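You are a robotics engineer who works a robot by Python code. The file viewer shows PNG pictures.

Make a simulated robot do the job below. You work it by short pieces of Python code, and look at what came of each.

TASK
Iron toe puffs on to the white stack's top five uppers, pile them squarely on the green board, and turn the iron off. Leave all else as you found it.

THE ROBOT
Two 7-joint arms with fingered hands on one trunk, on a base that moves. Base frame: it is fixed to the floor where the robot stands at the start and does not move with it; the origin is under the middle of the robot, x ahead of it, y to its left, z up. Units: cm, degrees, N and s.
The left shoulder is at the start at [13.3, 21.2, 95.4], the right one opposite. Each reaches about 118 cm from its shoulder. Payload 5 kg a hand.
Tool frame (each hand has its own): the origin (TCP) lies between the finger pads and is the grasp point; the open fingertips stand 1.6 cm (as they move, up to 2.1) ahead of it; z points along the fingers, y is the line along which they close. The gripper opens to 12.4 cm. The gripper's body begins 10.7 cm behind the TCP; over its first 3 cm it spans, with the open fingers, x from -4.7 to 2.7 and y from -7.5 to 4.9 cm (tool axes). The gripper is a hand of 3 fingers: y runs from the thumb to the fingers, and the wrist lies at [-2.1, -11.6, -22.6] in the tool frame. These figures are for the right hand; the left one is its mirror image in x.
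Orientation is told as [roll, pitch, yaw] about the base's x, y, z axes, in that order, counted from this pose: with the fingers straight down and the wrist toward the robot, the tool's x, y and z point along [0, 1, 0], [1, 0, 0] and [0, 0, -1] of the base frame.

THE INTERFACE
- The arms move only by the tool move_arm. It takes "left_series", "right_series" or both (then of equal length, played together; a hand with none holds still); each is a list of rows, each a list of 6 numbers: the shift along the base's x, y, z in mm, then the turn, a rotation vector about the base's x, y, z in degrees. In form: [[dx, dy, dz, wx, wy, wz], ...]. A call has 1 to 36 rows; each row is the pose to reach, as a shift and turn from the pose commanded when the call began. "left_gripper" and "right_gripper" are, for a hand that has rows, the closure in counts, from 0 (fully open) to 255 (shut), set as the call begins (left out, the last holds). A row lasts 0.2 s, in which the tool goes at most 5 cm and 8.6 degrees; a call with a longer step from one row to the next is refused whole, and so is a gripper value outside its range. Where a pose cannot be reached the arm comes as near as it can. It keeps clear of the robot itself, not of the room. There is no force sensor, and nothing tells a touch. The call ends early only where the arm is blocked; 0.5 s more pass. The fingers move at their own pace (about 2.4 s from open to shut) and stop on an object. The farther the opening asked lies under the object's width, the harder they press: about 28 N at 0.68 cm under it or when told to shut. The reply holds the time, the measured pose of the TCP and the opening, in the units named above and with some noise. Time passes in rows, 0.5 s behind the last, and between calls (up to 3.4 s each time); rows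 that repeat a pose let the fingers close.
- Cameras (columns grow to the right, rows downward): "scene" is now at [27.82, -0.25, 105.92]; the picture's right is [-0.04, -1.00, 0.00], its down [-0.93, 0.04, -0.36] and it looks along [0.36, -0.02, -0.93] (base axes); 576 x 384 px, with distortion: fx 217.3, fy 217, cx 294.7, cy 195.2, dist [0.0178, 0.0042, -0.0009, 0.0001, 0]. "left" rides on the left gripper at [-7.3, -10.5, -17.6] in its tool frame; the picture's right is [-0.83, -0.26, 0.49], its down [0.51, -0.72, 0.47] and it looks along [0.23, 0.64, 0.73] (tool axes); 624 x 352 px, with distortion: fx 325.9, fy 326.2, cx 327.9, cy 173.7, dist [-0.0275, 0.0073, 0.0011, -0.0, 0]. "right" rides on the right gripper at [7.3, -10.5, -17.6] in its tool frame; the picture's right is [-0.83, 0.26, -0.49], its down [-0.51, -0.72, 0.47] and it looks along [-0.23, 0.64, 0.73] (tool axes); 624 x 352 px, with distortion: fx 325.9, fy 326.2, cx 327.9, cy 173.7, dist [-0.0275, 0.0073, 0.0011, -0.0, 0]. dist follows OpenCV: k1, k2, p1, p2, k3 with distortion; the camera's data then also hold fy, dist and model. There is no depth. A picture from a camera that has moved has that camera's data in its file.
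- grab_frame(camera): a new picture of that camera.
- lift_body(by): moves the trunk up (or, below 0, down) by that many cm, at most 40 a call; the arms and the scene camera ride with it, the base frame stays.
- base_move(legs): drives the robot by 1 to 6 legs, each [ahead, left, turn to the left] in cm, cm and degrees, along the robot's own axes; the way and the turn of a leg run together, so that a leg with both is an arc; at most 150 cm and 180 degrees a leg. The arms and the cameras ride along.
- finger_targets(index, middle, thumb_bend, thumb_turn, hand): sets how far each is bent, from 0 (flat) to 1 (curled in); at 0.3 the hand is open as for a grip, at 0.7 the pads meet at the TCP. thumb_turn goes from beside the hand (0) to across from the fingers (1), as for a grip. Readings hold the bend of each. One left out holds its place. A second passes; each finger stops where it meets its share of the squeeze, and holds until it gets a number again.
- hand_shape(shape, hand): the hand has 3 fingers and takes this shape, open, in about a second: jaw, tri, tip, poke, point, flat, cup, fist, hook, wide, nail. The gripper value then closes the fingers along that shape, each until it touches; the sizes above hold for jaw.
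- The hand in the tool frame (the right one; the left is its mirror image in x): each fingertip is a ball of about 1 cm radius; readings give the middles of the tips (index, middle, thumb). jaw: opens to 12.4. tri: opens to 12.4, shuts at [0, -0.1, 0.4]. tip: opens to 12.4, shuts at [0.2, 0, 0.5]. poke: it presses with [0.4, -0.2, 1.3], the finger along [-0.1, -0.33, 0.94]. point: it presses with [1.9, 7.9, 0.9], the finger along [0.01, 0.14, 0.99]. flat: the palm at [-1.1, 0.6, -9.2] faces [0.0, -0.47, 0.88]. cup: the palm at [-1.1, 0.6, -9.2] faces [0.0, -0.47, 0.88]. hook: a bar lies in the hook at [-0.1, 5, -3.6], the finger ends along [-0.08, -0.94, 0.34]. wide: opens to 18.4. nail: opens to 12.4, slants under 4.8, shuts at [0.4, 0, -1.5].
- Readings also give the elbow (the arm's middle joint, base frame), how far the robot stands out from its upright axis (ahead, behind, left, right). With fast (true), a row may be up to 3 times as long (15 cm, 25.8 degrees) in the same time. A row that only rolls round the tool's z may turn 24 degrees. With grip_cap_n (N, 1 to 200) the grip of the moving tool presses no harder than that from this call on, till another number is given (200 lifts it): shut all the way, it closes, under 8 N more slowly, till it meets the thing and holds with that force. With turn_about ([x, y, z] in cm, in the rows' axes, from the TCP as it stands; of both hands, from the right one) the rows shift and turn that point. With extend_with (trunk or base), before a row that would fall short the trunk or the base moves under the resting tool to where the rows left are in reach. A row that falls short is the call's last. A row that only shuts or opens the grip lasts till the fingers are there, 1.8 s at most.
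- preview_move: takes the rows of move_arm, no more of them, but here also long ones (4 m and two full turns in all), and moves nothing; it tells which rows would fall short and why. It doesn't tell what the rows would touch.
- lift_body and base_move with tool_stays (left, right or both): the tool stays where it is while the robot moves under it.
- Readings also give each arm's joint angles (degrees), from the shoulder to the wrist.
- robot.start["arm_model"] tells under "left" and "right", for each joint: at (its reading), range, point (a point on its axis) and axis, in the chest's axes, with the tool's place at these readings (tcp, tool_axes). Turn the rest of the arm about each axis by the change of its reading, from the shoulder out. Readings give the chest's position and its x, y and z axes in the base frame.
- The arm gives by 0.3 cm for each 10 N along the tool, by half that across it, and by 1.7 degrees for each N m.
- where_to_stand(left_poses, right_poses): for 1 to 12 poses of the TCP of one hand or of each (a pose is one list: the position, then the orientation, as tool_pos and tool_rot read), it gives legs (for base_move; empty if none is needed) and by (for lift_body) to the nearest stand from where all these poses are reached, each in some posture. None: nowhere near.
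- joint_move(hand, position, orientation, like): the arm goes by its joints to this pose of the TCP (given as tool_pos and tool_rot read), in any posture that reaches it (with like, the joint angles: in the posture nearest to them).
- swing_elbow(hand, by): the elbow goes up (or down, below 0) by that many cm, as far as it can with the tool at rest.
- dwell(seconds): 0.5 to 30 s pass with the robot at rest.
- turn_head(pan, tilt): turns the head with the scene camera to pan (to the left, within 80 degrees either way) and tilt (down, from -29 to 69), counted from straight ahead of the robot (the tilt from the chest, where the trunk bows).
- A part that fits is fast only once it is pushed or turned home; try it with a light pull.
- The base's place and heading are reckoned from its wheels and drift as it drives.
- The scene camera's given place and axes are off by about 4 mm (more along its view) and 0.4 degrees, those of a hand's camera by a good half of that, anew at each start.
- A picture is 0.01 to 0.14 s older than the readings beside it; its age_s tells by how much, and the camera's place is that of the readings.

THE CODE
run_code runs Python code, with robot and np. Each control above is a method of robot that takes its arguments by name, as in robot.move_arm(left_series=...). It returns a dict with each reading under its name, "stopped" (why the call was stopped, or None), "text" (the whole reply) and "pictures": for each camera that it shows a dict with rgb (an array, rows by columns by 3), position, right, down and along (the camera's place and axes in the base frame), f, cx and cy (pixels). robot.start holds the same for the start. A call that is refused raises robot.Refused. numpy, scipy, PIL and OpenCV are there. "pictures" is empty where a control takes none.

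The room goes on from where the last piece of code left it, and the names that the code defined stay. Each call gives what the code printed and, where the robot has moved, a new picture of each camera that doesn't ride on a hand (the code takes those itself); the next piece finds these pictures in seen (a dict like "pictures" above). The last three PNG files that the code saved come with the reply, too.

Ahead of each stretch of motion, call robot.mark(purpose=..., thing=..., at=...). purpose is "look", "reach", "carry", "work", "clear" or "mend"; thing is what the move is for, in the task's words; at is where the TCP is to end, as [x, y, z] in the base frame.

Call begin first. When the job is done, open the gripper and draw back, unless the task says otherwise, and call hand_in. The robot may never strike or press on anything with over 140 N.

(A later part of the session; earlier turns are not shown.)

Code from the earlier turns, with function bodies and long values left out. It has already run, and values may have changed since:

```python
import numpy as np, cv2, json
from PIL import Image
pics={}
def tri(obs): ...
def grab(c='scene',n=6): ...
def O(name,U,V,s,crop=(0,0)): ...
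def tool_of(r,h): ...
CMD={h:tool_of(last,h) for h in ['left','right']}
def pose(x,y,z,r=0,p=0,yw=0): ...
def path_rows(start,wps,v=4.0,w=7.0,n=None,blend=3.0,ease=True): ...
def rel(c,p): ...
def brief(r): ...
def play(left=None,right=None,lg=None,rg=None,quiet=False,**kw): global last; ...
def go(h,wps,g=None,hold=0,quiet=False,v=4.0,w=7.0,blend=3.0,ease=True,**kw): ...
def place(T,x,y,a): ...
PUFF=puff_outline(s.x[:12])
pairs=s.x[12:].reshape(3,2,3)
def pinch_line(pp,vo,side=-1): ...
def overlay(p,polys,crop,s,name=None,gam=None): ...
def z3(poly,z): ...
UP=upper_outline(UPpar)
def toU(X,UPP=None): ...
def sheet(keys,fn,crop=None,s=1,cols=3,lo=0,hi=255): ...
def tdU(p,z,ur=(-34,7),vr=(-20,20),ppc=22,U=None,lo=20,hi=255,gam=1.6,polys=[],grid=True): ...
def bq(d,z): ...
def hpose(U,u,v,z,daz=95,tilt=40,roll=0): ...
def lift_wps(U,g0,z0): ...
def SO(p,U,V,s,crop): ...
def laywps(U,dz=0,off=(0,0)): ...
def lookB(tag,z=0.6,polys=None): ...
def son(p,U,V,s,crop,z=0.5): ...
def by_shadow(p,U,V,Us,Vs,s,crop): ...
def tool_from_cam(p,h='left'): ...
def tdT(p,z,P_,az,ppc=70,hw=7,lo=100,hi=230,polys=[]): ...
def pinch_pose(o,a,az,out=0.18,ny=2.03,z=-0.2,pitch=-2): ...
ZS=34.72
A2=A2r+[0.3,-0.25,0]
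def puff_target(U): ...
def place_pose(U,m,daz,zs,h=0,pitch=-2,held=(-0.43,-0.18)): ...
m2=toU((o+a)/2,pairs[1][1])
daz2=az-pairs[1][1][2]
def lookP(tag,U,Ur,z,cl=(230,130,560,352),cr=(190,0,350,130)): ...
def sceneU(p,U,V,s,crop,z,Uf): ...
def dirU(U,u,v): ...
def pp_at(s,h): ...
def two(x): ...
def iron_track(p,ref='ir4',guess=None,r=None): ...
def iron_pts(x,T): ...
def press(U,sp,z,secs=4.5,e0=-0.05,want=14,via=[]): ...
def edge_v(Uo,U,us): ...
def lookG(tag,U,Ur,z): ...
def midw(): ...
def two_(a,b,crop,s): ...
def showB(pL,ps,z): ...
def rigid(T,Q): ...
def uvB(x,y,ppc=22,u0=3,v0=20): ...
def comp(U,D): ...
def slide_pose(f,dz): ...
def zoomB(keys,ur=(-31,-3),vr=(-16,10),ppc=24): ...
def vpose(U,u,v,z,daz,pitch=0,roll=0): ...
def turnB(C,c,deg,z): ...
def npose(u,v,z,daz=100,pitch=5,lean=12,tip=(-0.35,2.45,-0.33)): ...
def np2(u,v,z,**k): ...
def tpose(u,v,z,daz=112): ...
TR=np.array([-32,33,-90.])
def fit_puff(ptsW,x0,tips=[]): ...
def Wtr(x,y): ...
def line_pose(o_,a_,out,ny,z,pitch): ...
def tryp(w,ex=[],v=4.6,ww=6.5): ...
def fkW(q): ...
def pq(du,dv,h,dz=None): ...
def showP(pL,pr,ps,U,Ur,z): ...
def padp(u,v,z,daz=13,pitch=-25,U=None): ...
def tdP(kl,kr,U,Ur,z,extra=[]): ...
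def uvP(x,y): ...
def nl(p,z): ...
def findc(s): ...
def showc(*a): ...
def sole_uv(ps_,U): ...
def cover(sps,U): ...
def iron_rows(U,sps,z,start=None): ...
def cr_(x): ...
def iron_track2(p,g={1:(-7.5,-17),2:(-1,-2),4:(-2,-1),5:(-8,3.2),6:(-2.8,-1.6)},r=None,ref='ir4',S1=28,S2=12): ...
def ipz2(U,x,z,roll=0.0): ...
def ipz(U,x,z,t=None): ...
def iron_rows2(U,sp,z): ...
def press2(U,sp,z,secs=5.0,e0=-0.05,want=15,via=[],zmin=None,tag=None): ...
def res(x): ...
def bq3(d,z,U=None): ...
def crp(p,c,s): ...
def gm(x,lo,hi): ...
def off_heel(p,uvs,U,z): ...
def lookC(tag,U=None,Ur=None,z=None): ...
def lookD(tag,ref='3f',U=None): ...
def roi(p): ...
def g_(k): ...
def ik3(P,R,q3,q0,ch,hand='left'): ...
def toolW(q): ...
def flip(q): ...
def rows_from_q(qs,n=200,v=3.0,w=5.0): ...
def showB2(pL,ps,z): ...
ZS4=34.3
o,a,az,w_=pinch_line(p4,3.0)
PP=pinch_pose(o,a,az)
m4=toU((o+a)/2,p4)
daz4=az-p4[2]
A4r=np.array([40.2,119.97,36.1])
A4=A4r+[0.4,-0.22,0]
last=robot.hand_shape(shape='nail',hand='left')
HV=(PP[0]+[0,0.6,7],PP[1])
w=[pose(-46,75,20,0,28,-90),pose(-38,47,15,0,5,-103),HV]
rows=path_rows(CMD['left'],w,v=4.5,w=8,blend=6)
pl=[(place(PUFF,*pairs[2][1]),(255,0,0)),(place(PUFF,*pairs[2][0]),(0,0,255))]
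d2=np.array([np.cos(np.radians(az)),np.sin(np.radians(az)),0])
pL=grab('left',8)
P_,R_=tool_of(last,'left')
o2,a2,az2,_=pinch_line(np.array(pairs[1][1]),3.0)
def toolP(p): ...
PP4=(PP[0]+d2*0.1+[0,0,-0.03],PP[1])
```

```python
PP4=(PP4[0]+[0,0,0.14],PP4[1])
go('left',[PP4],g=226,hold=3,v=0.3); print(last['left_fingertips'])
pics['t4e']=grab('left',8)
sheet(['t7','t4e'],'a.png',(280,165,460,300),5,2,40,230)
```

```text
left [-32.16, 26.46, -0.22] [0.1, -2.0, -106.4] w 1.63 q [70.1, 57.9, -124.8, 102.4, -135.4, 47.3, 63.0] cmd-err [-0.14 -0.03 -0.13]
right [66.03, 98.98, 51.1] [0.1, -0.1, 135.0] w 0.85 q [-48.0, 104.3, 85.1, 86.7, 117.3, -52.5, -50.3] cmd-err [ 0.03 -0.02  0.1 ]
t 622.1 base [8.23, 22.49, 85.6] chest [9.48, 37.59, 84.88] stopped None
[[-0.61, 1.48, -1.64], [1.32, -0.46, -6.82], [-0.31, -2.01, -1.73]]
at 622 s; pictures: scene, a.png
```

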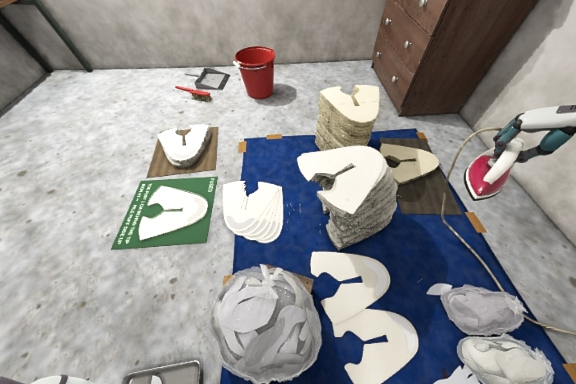

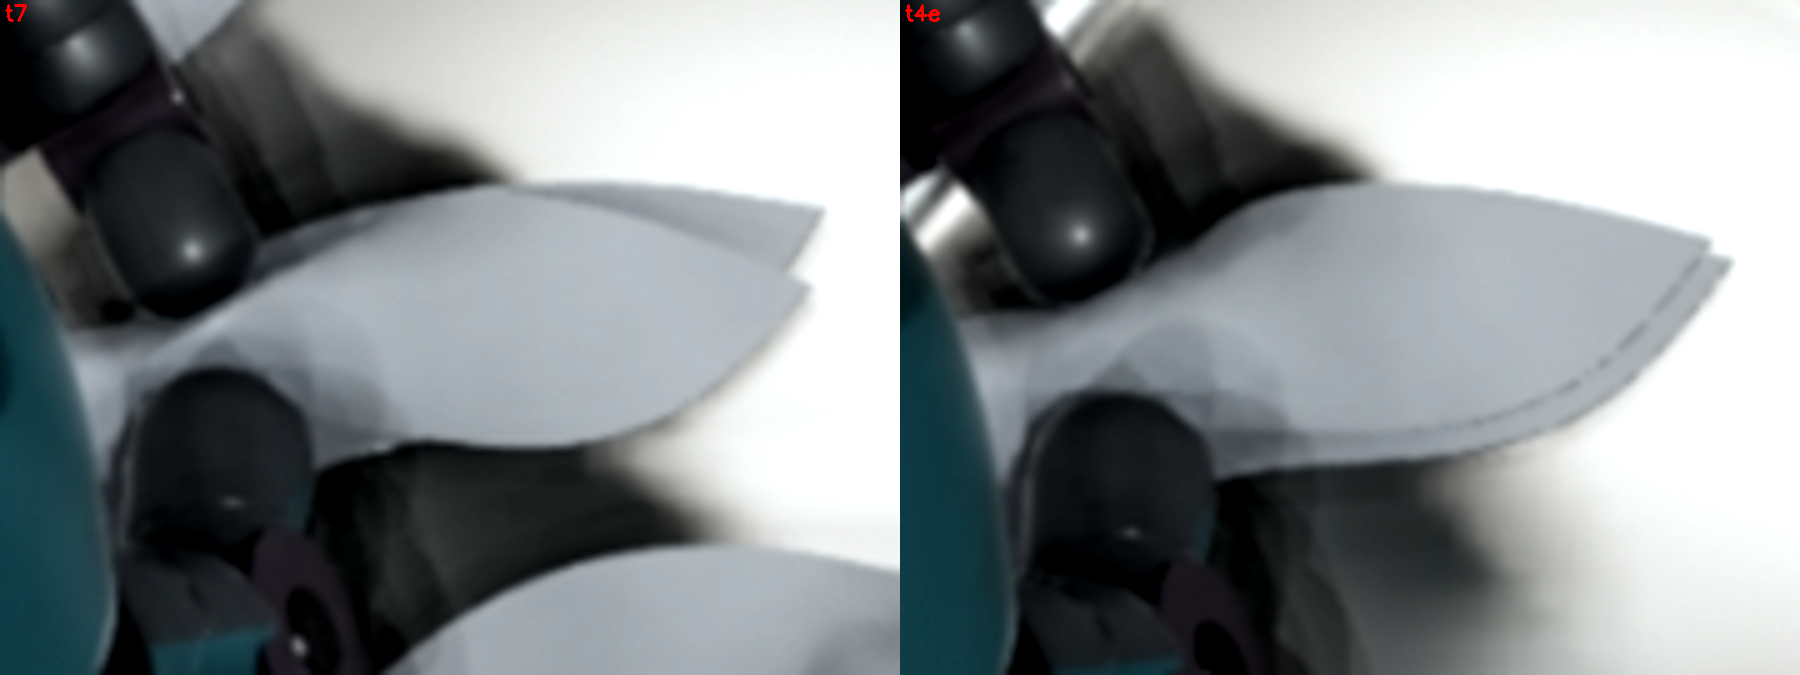

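```python
go('left',[PP4],hold=2,quiet=True); print(last['left_fingertips'],last['left_gripper_width'],np.round(tool_of(last,'left')[0]-CMD['left'][0],2))
pics['t4f']=grab('left',8)
sheet(['t7','t4f'],'a.png',(280,165,460,300),5,2,40,230)
```

```text
[[-0.59, 1.27, -1.54], [1.24, -0.52, -6.08], [-0.25, -1.7, -1.73]] 0.99 [-0.1   0.11 -0.05]
at 623 s; pictures: scene, a.png
```

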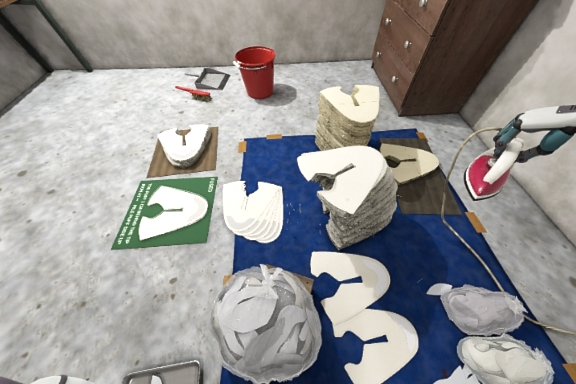

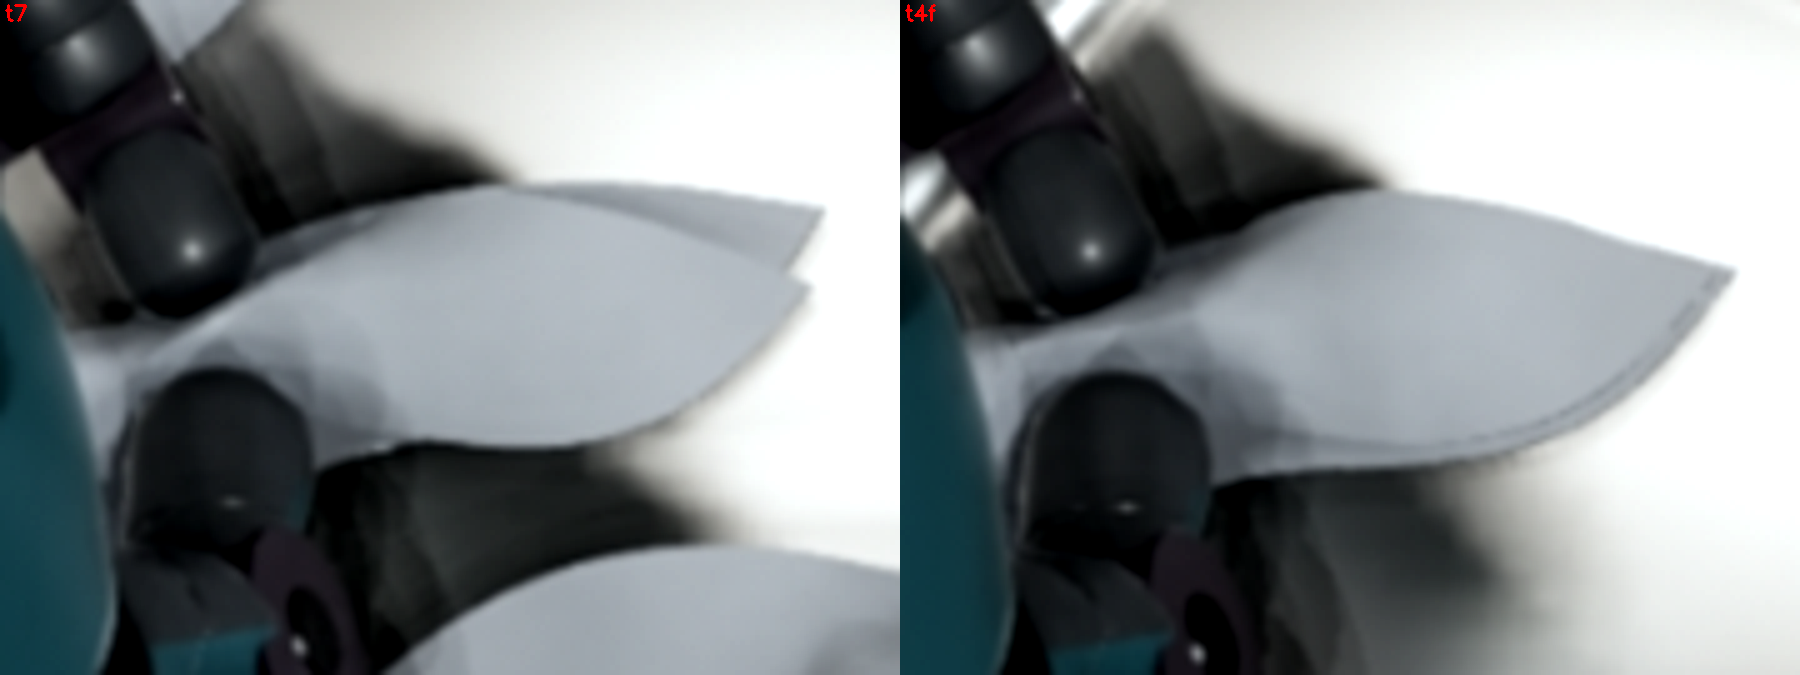

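```python
hov=place_pose(A4,m4,daz4,ZS4,3.5)
robot.mark(purpose='carry',thing='toe puff 4',at=[float(v) for v in np.round(hov[0]-[0,0,3.1],1)])
go('left',[(PP4[0]+[0,0,4.5],PP4[1])],v=0.9); print(last['left_fingertips'])
pics['t4g']=grab('left',5)
sheet(['t8','t4g'],'a.png',(250,130,520,352),3.3,2,40,230)
```

```text
left [-32.08, 26.59, 4.2] [0.1, -2.0, -106.4] w 0.96 q [68.5, 63.3, -121.1, 109.5, -137.9, 51.7, 62.7] cmd-err [-0.06  0.1  -0.21]
right [66.03, 98.98, 51.08] [0.1, -0.1, 135.0] w 0.85 q [-48.0, 104.3, 85.1, 86.7, 117.3, -52.5, -50.3] cmd-err [ 0.03 -0.02  0.08]
t 625.1 base [8.23, 22.49, 85.6] chest [9.48, 37.6, 84.88] stopped None
[[-0.59, 1.27, -1.54], [1.35, -0.43, -5.77], [-0.32, -1.78, -1.7]]
at 625 s; pictures: scene, a.png
```

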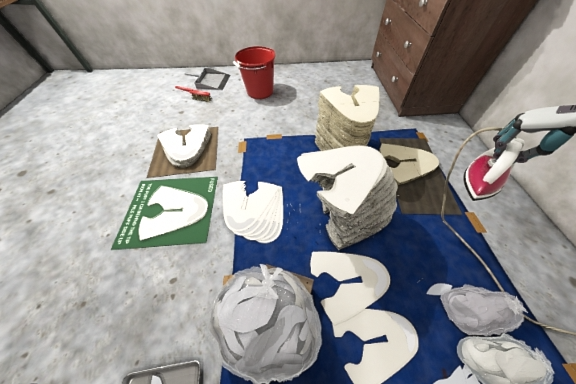

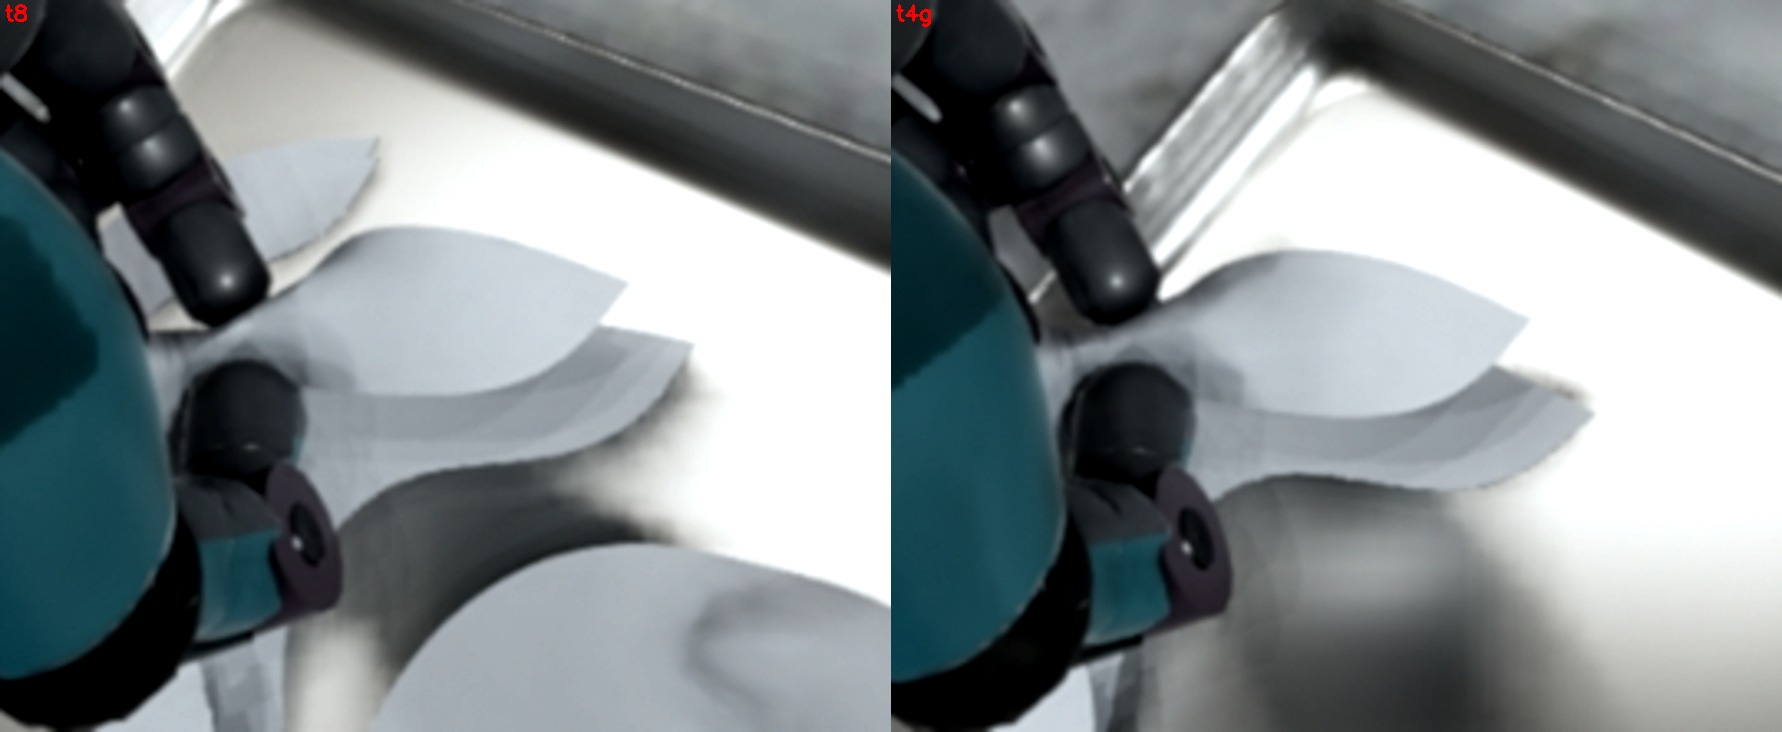

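```python
def pp4(s,h,da=2.5,sh=(0,0)):
    P_,R_=place_pose(A4,m4,daz4+da,ZS4,h); return P_+dirU(A4,-0.39,0.92)*s+np.array([0.05,-0.2,0])+dirU(A4,*sh),R_
hov=pp4(2.0,4.0)
wps=[pose(-33,33,11,0,-2,-103),pose(-36,48,20,0,-2,-92),pose(-38,68,30,0,-2,-68),pose(-22,92,46,0,-2,-30),pose(8,105,49,0,-2,0),(hov[0]+[-5,-1,6],hov[1]),hov]
rows=path_rows(CMD['left'],wps,v=4.6,w=6,blend=6)
t=robot.preview_move(left_series=[rel(CMD['left'],p) for p in rows[::2]+[pp4(0.5,0.4)]])['text']; print(len(rows),t[:200]); assert t.startswith('every')
play(left=rows); print(last['left_fingertips'])
pL=grab('left',6); pr=grab('right',8); ps=grab('scene',12); pics['p4a']=pL; pics['rp4a']=pr; pics['sp4a']=ps
showP(pL,pr,ps,A4,A4r,ZS4)
```

```text
35 every row is in reach
left fingertips at the last pose, as now bent (base frame): [[40.3, 116.3, 35.8], [38.1, 117.8, 40.0], [37.2, 116.1, 35.9]]
left [37.6, 117.46, 37.74] [-0.1, -2.0, 9.2] w 0.96 q [120.4, 0.0, -88.0, 42.0, -75.3, 48.0, 133.6] cmd-err [-0.14  0.11 -0.24]
right [66.01, 98.98, 51.12] [0.1, -0.1, 135.0] w 0.85 q [-47.9, 104.2, 85.1, 86.8, 117.3, -52.6, -50.2] cmd-err [ 0.01 -0.02  0.12]
t 632.7 base [8.22, 22.49, 85.6] chest [9.46, 37.6, 84.81] stopped None
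[[-0.59, 1.27, -1.54], [1.35, -0.43, -5.77], [-0.27, -1.71, -1.73]]
at 633 s; pictures: scene, c.png, a.png, b.png
```

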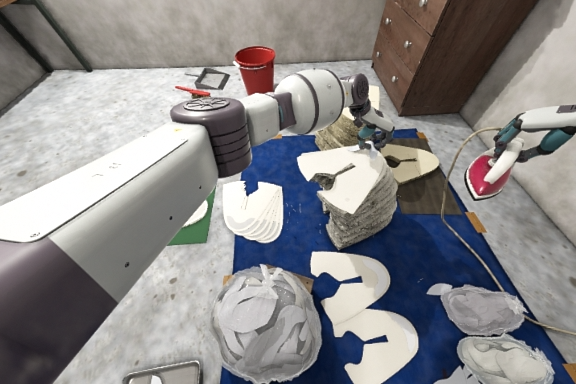

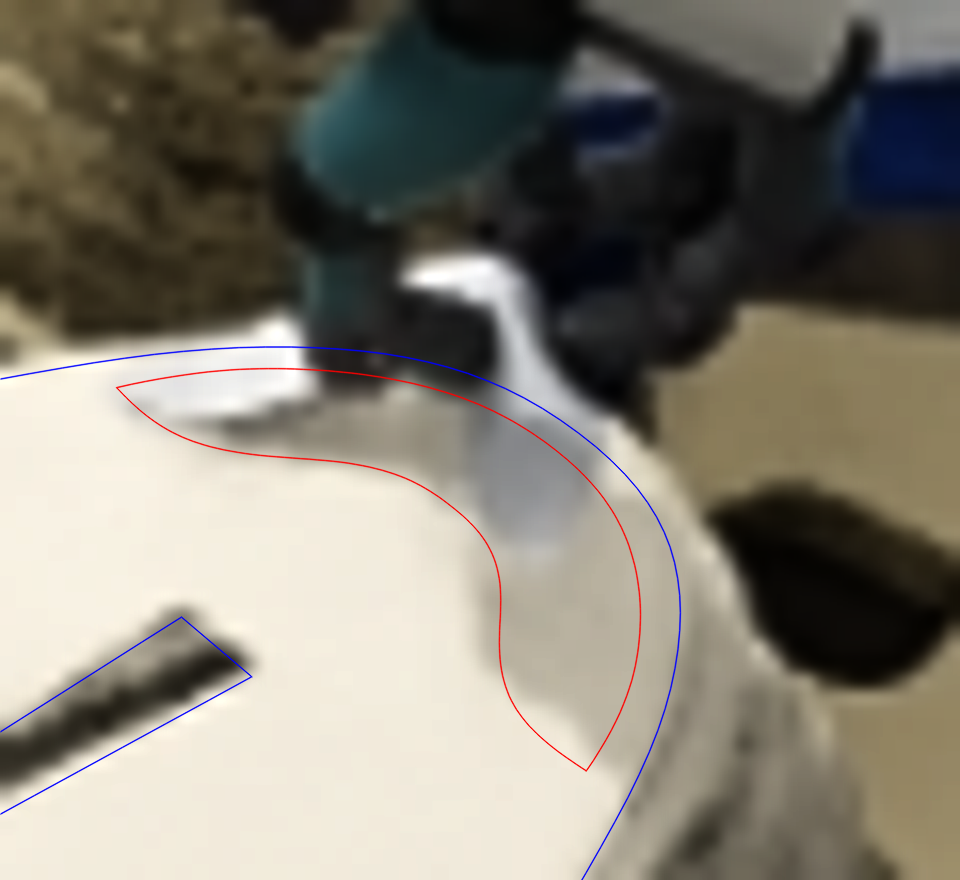

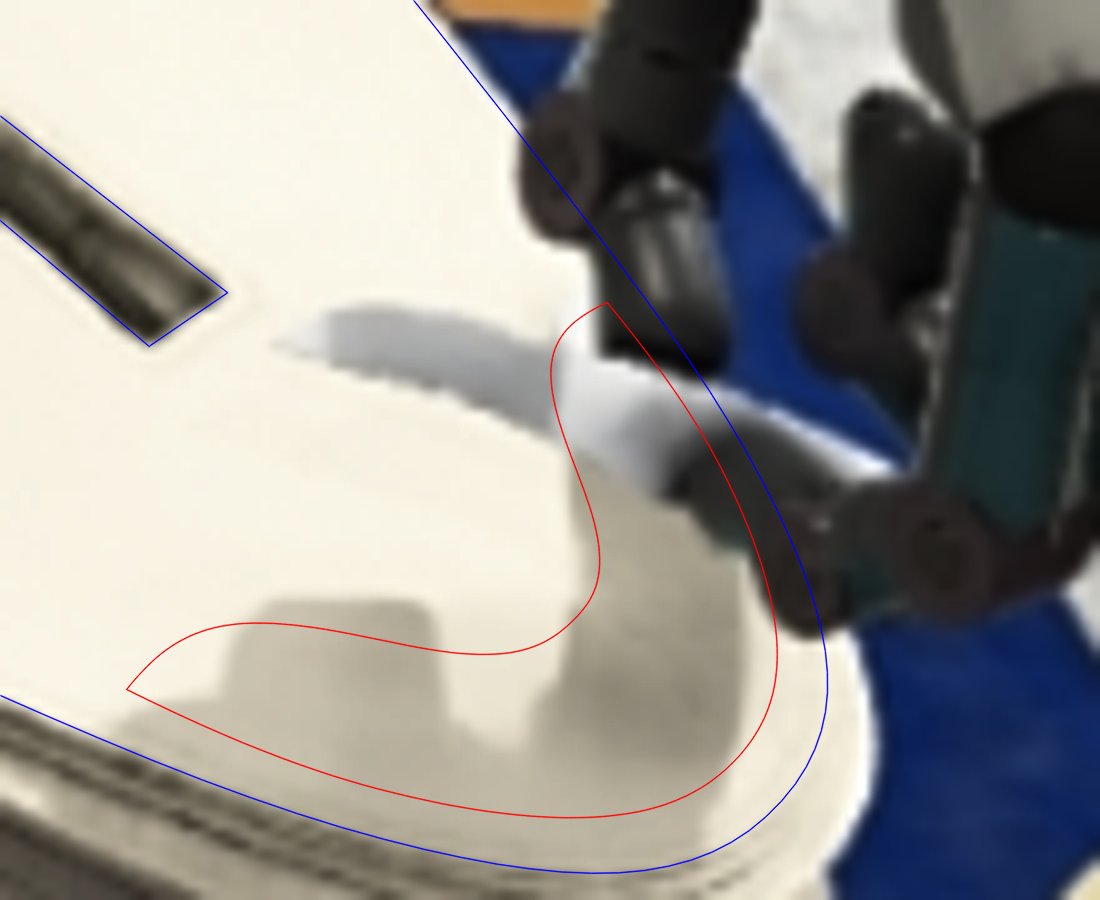

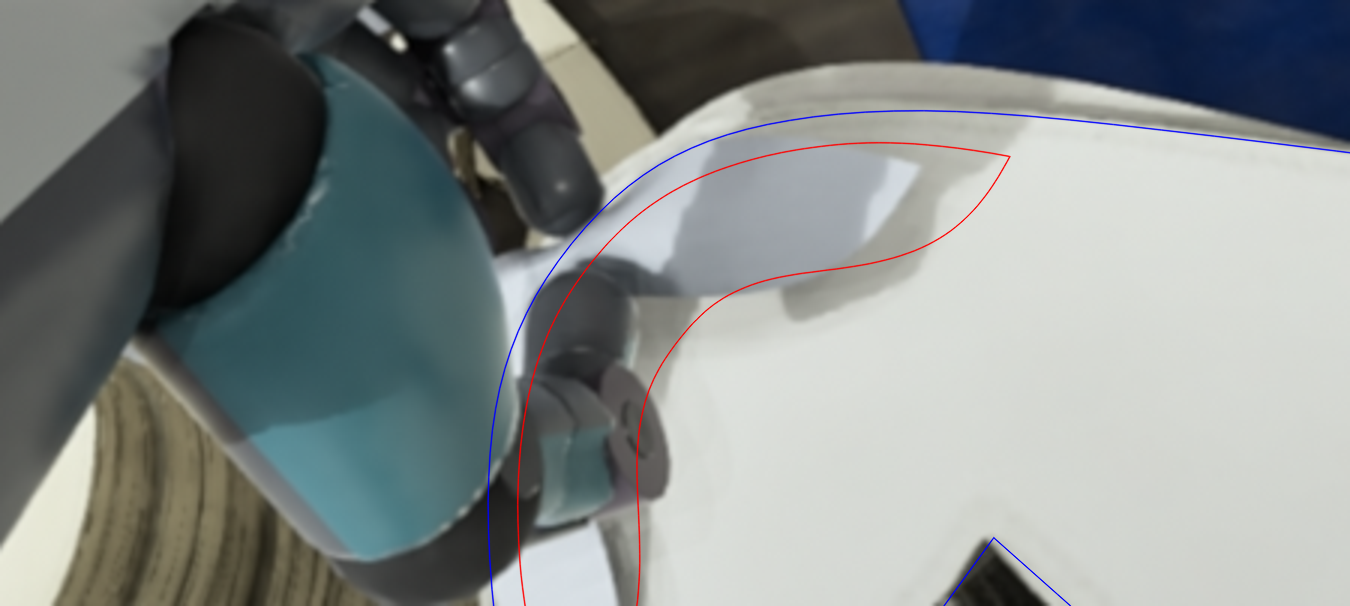

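```python
X,e=tri([O('p4a',920,165,3,(130,150)),O('rp4a',275,343,10,(235,15))]); print('short tip',np.round(toU(X,A4),2),e,'tcp',np.round(toU(tool_of(last,'left')[0],A4),2))
X2,e=tri([O('p1',792,320,1250/330,(230,130)),O('rp1',462,568,1250/160,(190,0))]); print('puff2 short tip',np.round(toU(X2,A2),2),e,'tcp',np.round(toU(place_pose(A2,m2,daz2,ZS,3.5)[0],A2),2))
def inhand(p,X): return np.round(np.array([p['right'],p['down'],p['along']])@(X-np.array(p['position'])),2)
Rc=np.array([[-0.83,-0.26,0.49],[0.51,-0.72,0.47],[0.23,0.64,0.73]])
print('in hand',np.round(Rc.T@inhand(pics['p4a'],X)+[-7.3,-10.5,-17.6],2),np.round(Rc.T@inhand(pics['p1'],X2)+[-7.3,-10.5,-17.6],2))
sheet(['p1','p4a','p2','p4'],'a.png',(200,150,520,352),2.7,2,60,230)
def sc_(k,U,z):
    q=dict(pics[k]); q['cx']=q['cx']+2.5; q['cy']=q['cy']+0.9
    overlay(q,[(z3(place(UP,*U),z),(0,0,255)),(z3(place(PUFF,*puff_target(U)),z+0.1),(255,0,0))],(340,132,392,178),12,'c.png',gam=2.2); return np.array(Image.open('c.png'))
Image.fromarray(np.hstack([sc_('sp1',A2,ZS),sc_('sp2',A2,ZS),sc_('sp4a',A4,ZS4)])).save('c.png')
```

```text
short tip [-9.16 -5.32 39.46] [array([-0.3, -0. ]), array([-0.1, -0. ])] tcp [-3.77 -0.08 37.74]
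puff2 short tip [-7.83 -6.95 37.47] [array([-1.9, -0.3]), array([-0.8, -0.1])] tcp [-2.86 -1.92 37.9 ]
in hand [-7.26 -2.36 -1.88] [-7.02 -1.85  0.16]
at 633 s; pictures: a.png, c.png
```

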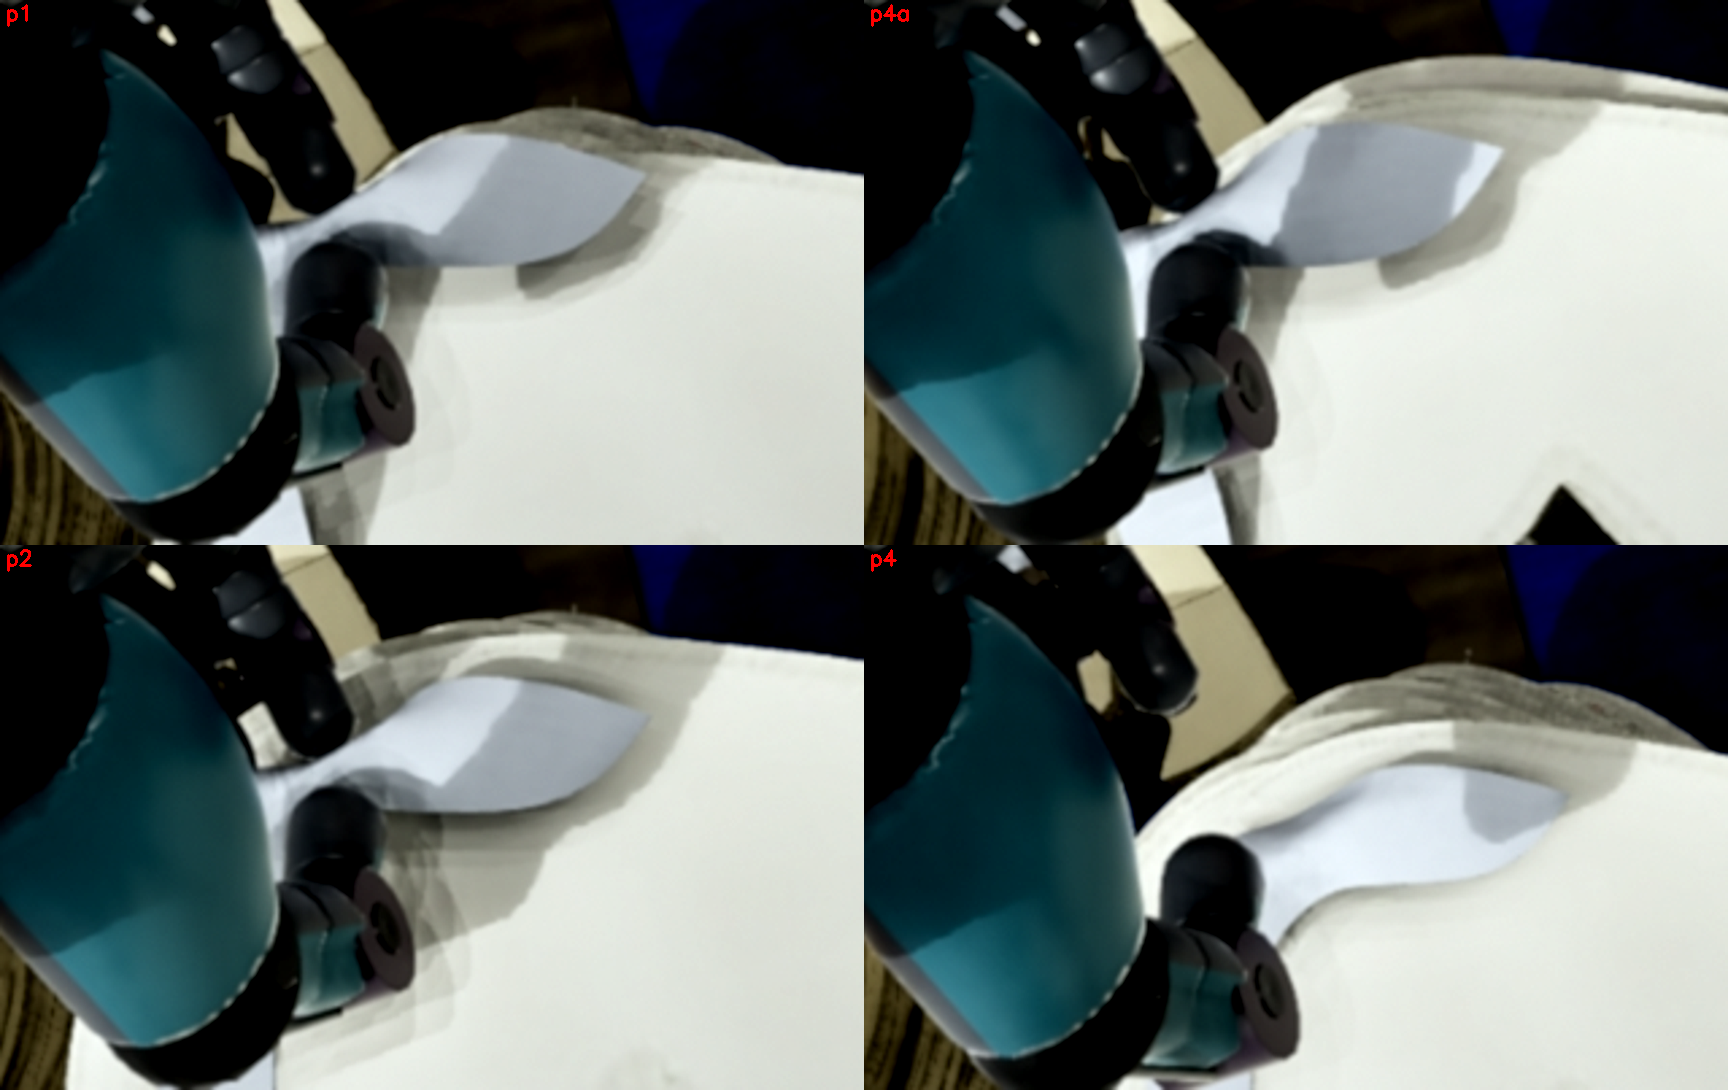

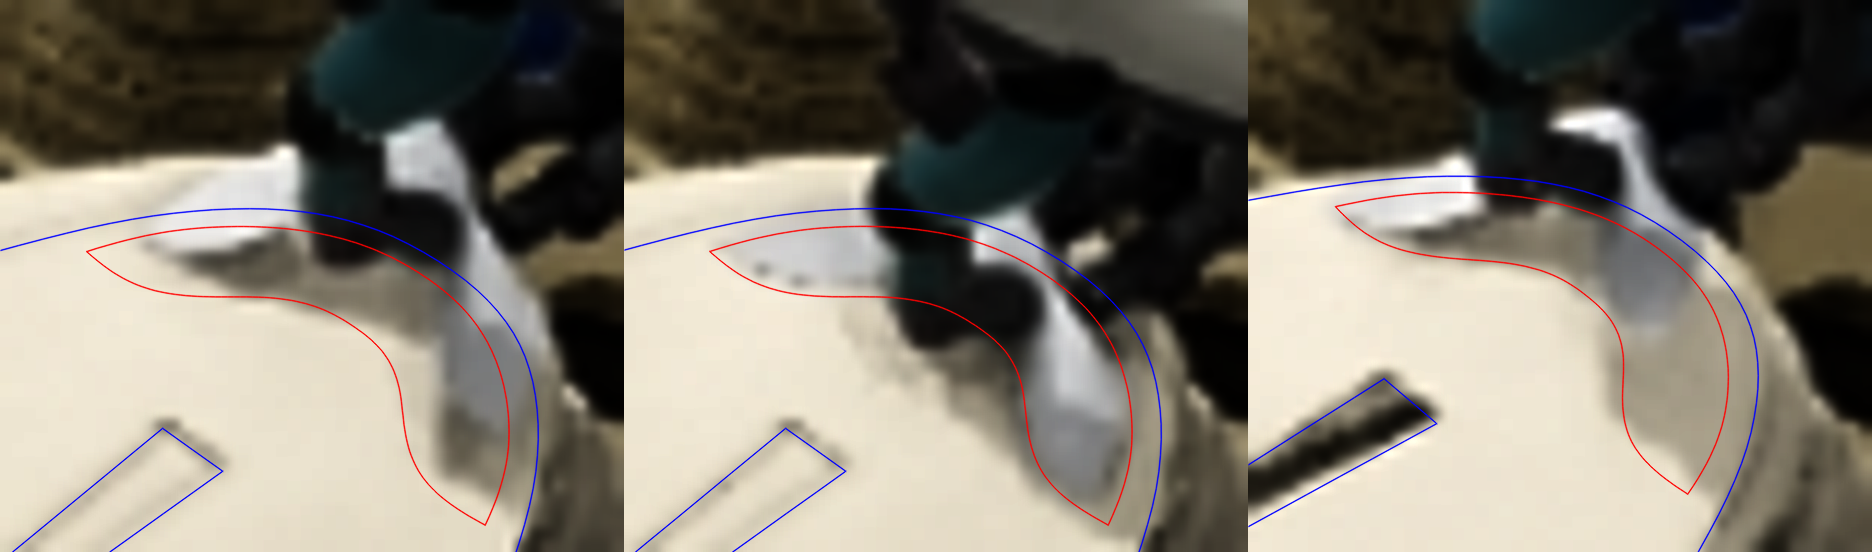

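```python
go('left',[pp4(1.4,2.1,3.5),pp4(0.4,0.55,4.0)],v=1.0,w=3,blend=0.6); print(last['left_fingertips'])
pL=grab('left',6); pr=grab('right',8); ps=grab('scene',14); pics['p4b']=pL; pics['rp4b']=pr; pics['sp4b']=ps
showP(pL,pr,ps,A4,A4r,ZS4)
Image.fromarray(np.hstack([sc_('sp2',A2,ZS),sc_('sp4b',A4,ZS4)])).save('c.png')
```

```text
left [39.02, 116.81, 34.4] [0.2, -2.0, 10.9] w 0.96 q [118.4, -1.9, -88.9, 39.8, -76.4, 45.1, 134.3] cmd-err [-0.08  0.28 -0.13]
right [66.02, 98.98, 51.1] [0.1, -0.1, 135.0] w 0.85 q [-47.9, 104.2, 85.1, 86.8, 117.3, -52.6, -50.2] cmd-err [ 0.02 -0.02  0.1 ]
t 634.4 base [8.23, 22.49, 85.6] chest [9.48, 37.6, 84.81] stopped None
[[-0.59, 1.27, -1.54], [1.35, -0.43, -5.77], [-0.27, -1.71, -1.73]]
at 634 s; pictures: scene, a.png, b.png, c.png
```

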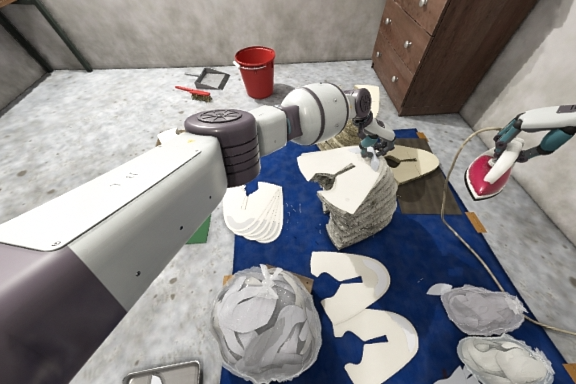

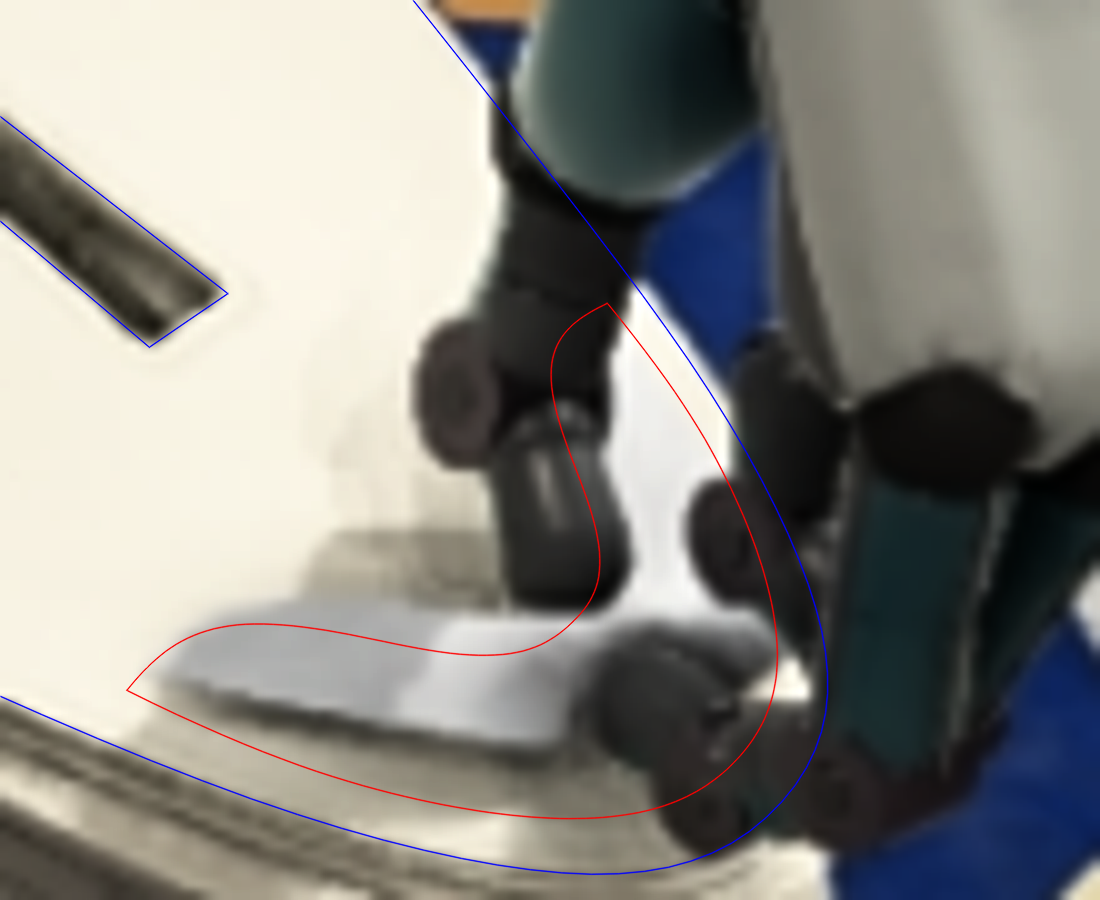

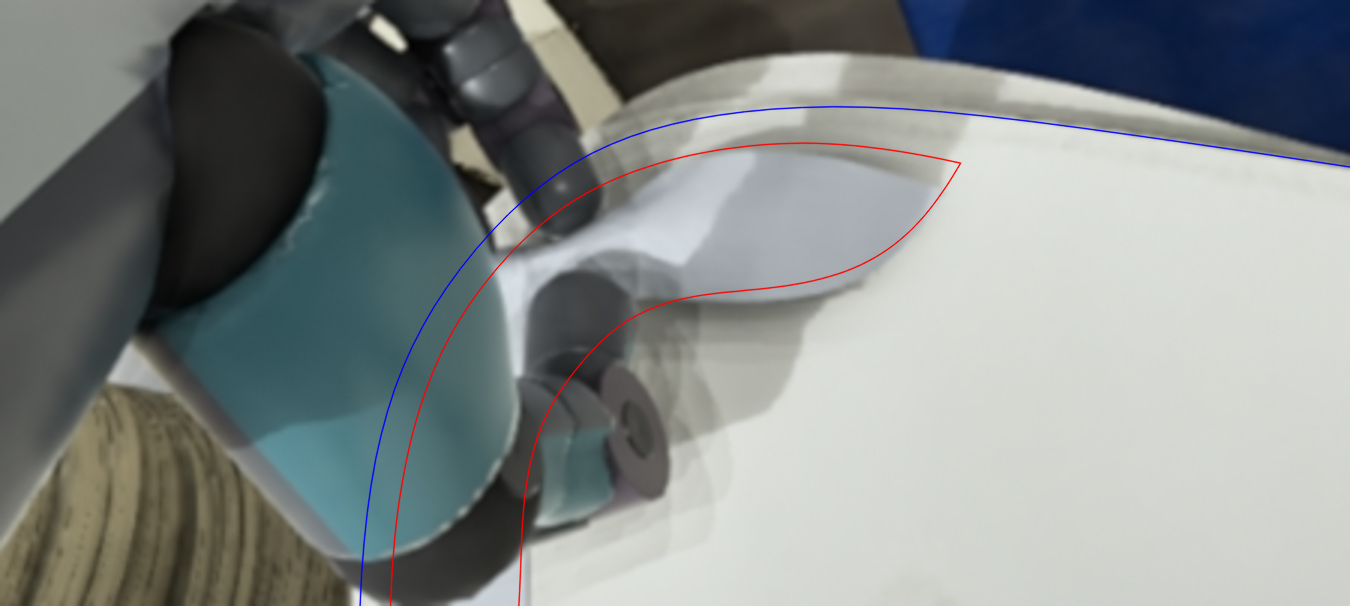

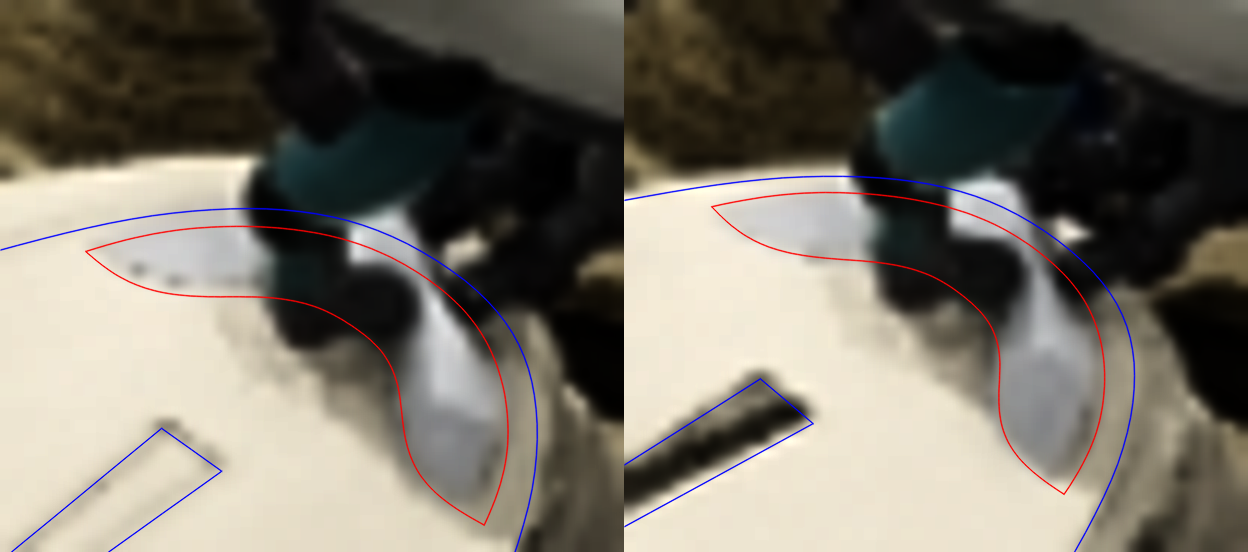

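```python
import inspect
print(CMD)
print(brief(last))
```

```text
{'left': (array([ 39.1 , 116.53,  34.53]), array([[-0.19,  0.98,  0.03],
       [ 0.98,  0.18,  0.01],
       [-0.  ,  0.03, -1.  ]])), 'right': (array([66., 99., 51.]), array([[-0.71, -0.71,  0.  ],
       [-0.71,  0.71,  0.  ],
       [-0.  ,  0.  , -1.  ]]))}
left [39.02, 116.81, 34.4] [0.2, -2.0, 10.9] w 0.96 q [118.4, -1.9, -88.9, 39.8, -76.4, 45.1, 134.3] cmd-err [-0.08  0.28 -0.13]
right [66.02, 98.98, 51.1] [0.1, -0.1, 135.0] w 0.85 q [-47.9, 104.2, 85.1, 86.8, 117.3, -52.6, -50.2] cmd-err [ 0.02 -0.02  0.1 ]
t 634.4 base [8.23, 22.49, 85.6] chest [9.48, 37.6, 84.81] stopped None
None
at 634 s; pictures: none, as the robot has not moved
```

```python
P,R=CMD['left']
robot.mark(purpose='clear',thing='toe puff 4',at=[float(x) for x in P+[0,0,5]])
play(left=[(P,R)]+path_rows((P,R),[(P+[0,0,5],R)],v=1.6),lg=182)
pics['q4l']=grab('left',10); pics['q4r']=grab('right',20)
tdP('q4l','q4r',A4,A4r,ZS4)
Image.fromarray(pics['q4l']['rgb']).save('b.png')
```

```text
left [39.14, 116.49, 39.51] [-0.1, -1.9, 10.8] w 3.5 q [121.9, 0.4, -89.5, 45.6, -77.2, 46.8, 139.8] cmd-err [ 0.04 -0.04 -0.02]
right [66.02, 98.98, 51.11] [0.1, -0.1, 135.0] w 0.85 q [-47.9, 104.2, 85.1, 86.8, 117.3, -52.6, -50.2] cmd-err [ 0.02 -0.02  0.11]
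t 637.3 base [8.23, 22.49, 85.6] chest [9.47, 37.6, 84.81] stopped None
at 637 s; pictures: scene, a.png, b.png
```

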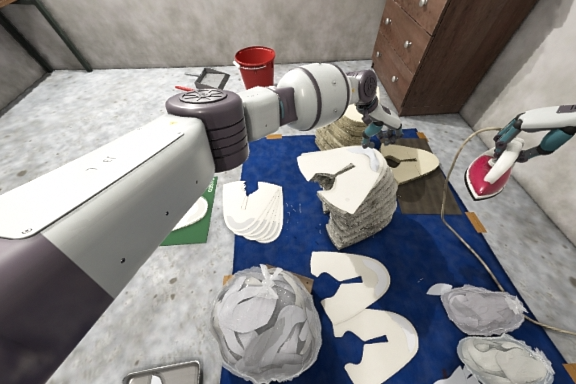

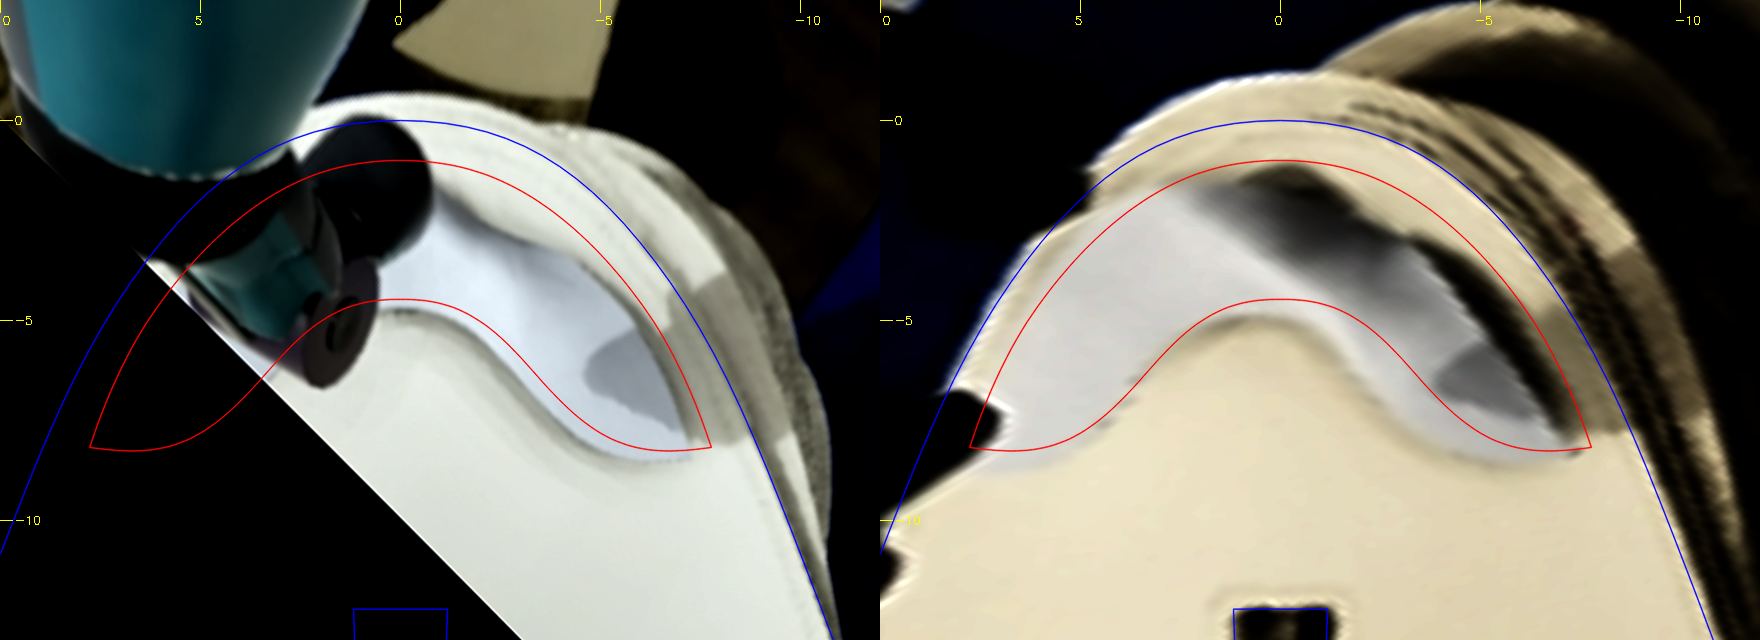

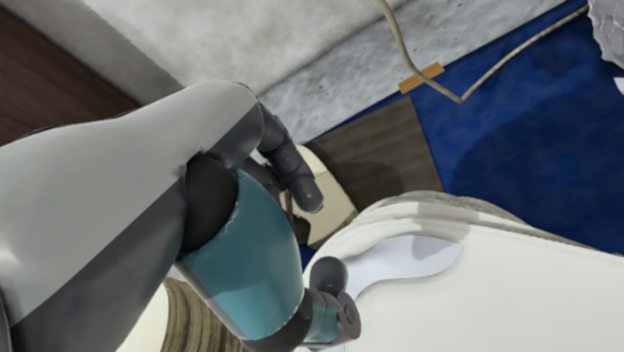

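```python
print(list(pics.keys())[-190:])
import linecache
ks=sorted([k for k in linecache.cache if k.startswith('code')],key=lambda s:int(s[4:]))
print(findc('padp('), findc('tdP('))
Image.fromarray(gm(crp(pics['q4r'],(235,15,345,105),10),60,255)).save('a.png')
Image.fromarray(gm(crp(pics['q4l'],(300,180,520,352),5),60,240)).save('b.png')
```

```text
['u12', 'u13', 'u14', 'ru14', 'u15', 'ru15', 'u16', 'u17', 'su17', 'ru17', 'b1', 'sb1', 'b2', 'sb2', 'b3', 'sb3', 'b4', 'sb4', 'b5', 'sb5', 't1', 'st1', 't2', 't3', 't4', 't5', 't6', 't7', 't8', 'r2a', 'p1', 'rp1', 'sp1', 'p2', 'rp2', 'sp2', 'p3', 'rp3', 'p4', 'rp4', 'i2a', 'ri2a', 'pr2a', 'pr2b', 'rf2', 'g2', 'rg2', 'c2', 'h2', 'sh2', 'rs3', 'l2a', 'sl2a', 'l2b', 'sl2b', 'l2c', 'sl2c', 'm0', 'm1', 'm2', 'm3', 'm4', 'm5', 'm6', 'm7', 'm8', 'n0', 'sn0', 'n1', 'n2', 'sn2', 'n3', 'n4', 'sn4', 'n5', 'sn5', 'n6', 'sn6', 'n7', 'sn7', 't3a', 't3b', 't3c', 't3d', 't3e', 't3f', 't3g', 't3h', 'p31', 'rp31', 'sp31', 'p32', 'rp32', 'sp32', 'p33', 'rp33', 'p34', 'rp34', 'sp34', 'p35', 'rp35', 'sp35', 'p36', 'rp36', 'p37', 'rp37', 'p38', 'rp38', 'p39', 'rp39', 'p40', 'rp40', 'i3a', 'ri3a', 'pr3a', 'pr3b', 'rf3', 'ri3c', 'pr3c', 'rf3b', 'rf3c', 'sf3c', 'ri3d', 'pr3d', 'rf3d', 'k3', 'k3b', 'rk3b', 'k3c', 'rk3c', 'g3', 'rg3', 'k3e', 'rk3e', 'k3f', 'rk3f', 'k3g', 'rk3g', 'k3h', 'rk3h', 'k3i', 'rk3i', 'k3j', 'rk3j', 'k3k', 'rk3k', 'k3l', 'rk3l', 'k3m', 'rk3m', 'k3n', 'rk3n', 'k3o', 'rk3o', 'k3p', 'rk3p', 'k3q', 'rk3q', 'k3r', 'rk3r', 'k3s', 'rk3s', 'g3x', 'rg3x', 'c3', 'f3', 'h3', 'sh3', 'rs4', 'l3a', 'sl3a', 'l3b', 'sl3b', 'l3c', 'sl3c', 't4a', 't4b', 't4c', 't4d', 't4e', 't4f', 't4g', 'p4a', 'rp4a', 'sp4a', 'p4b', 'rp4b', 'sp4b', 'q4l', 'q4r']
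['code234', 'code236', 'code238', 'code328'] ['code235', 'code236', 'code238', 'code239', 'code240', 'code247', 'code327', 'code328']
at 637 s; pictures: a.png, b.png
```

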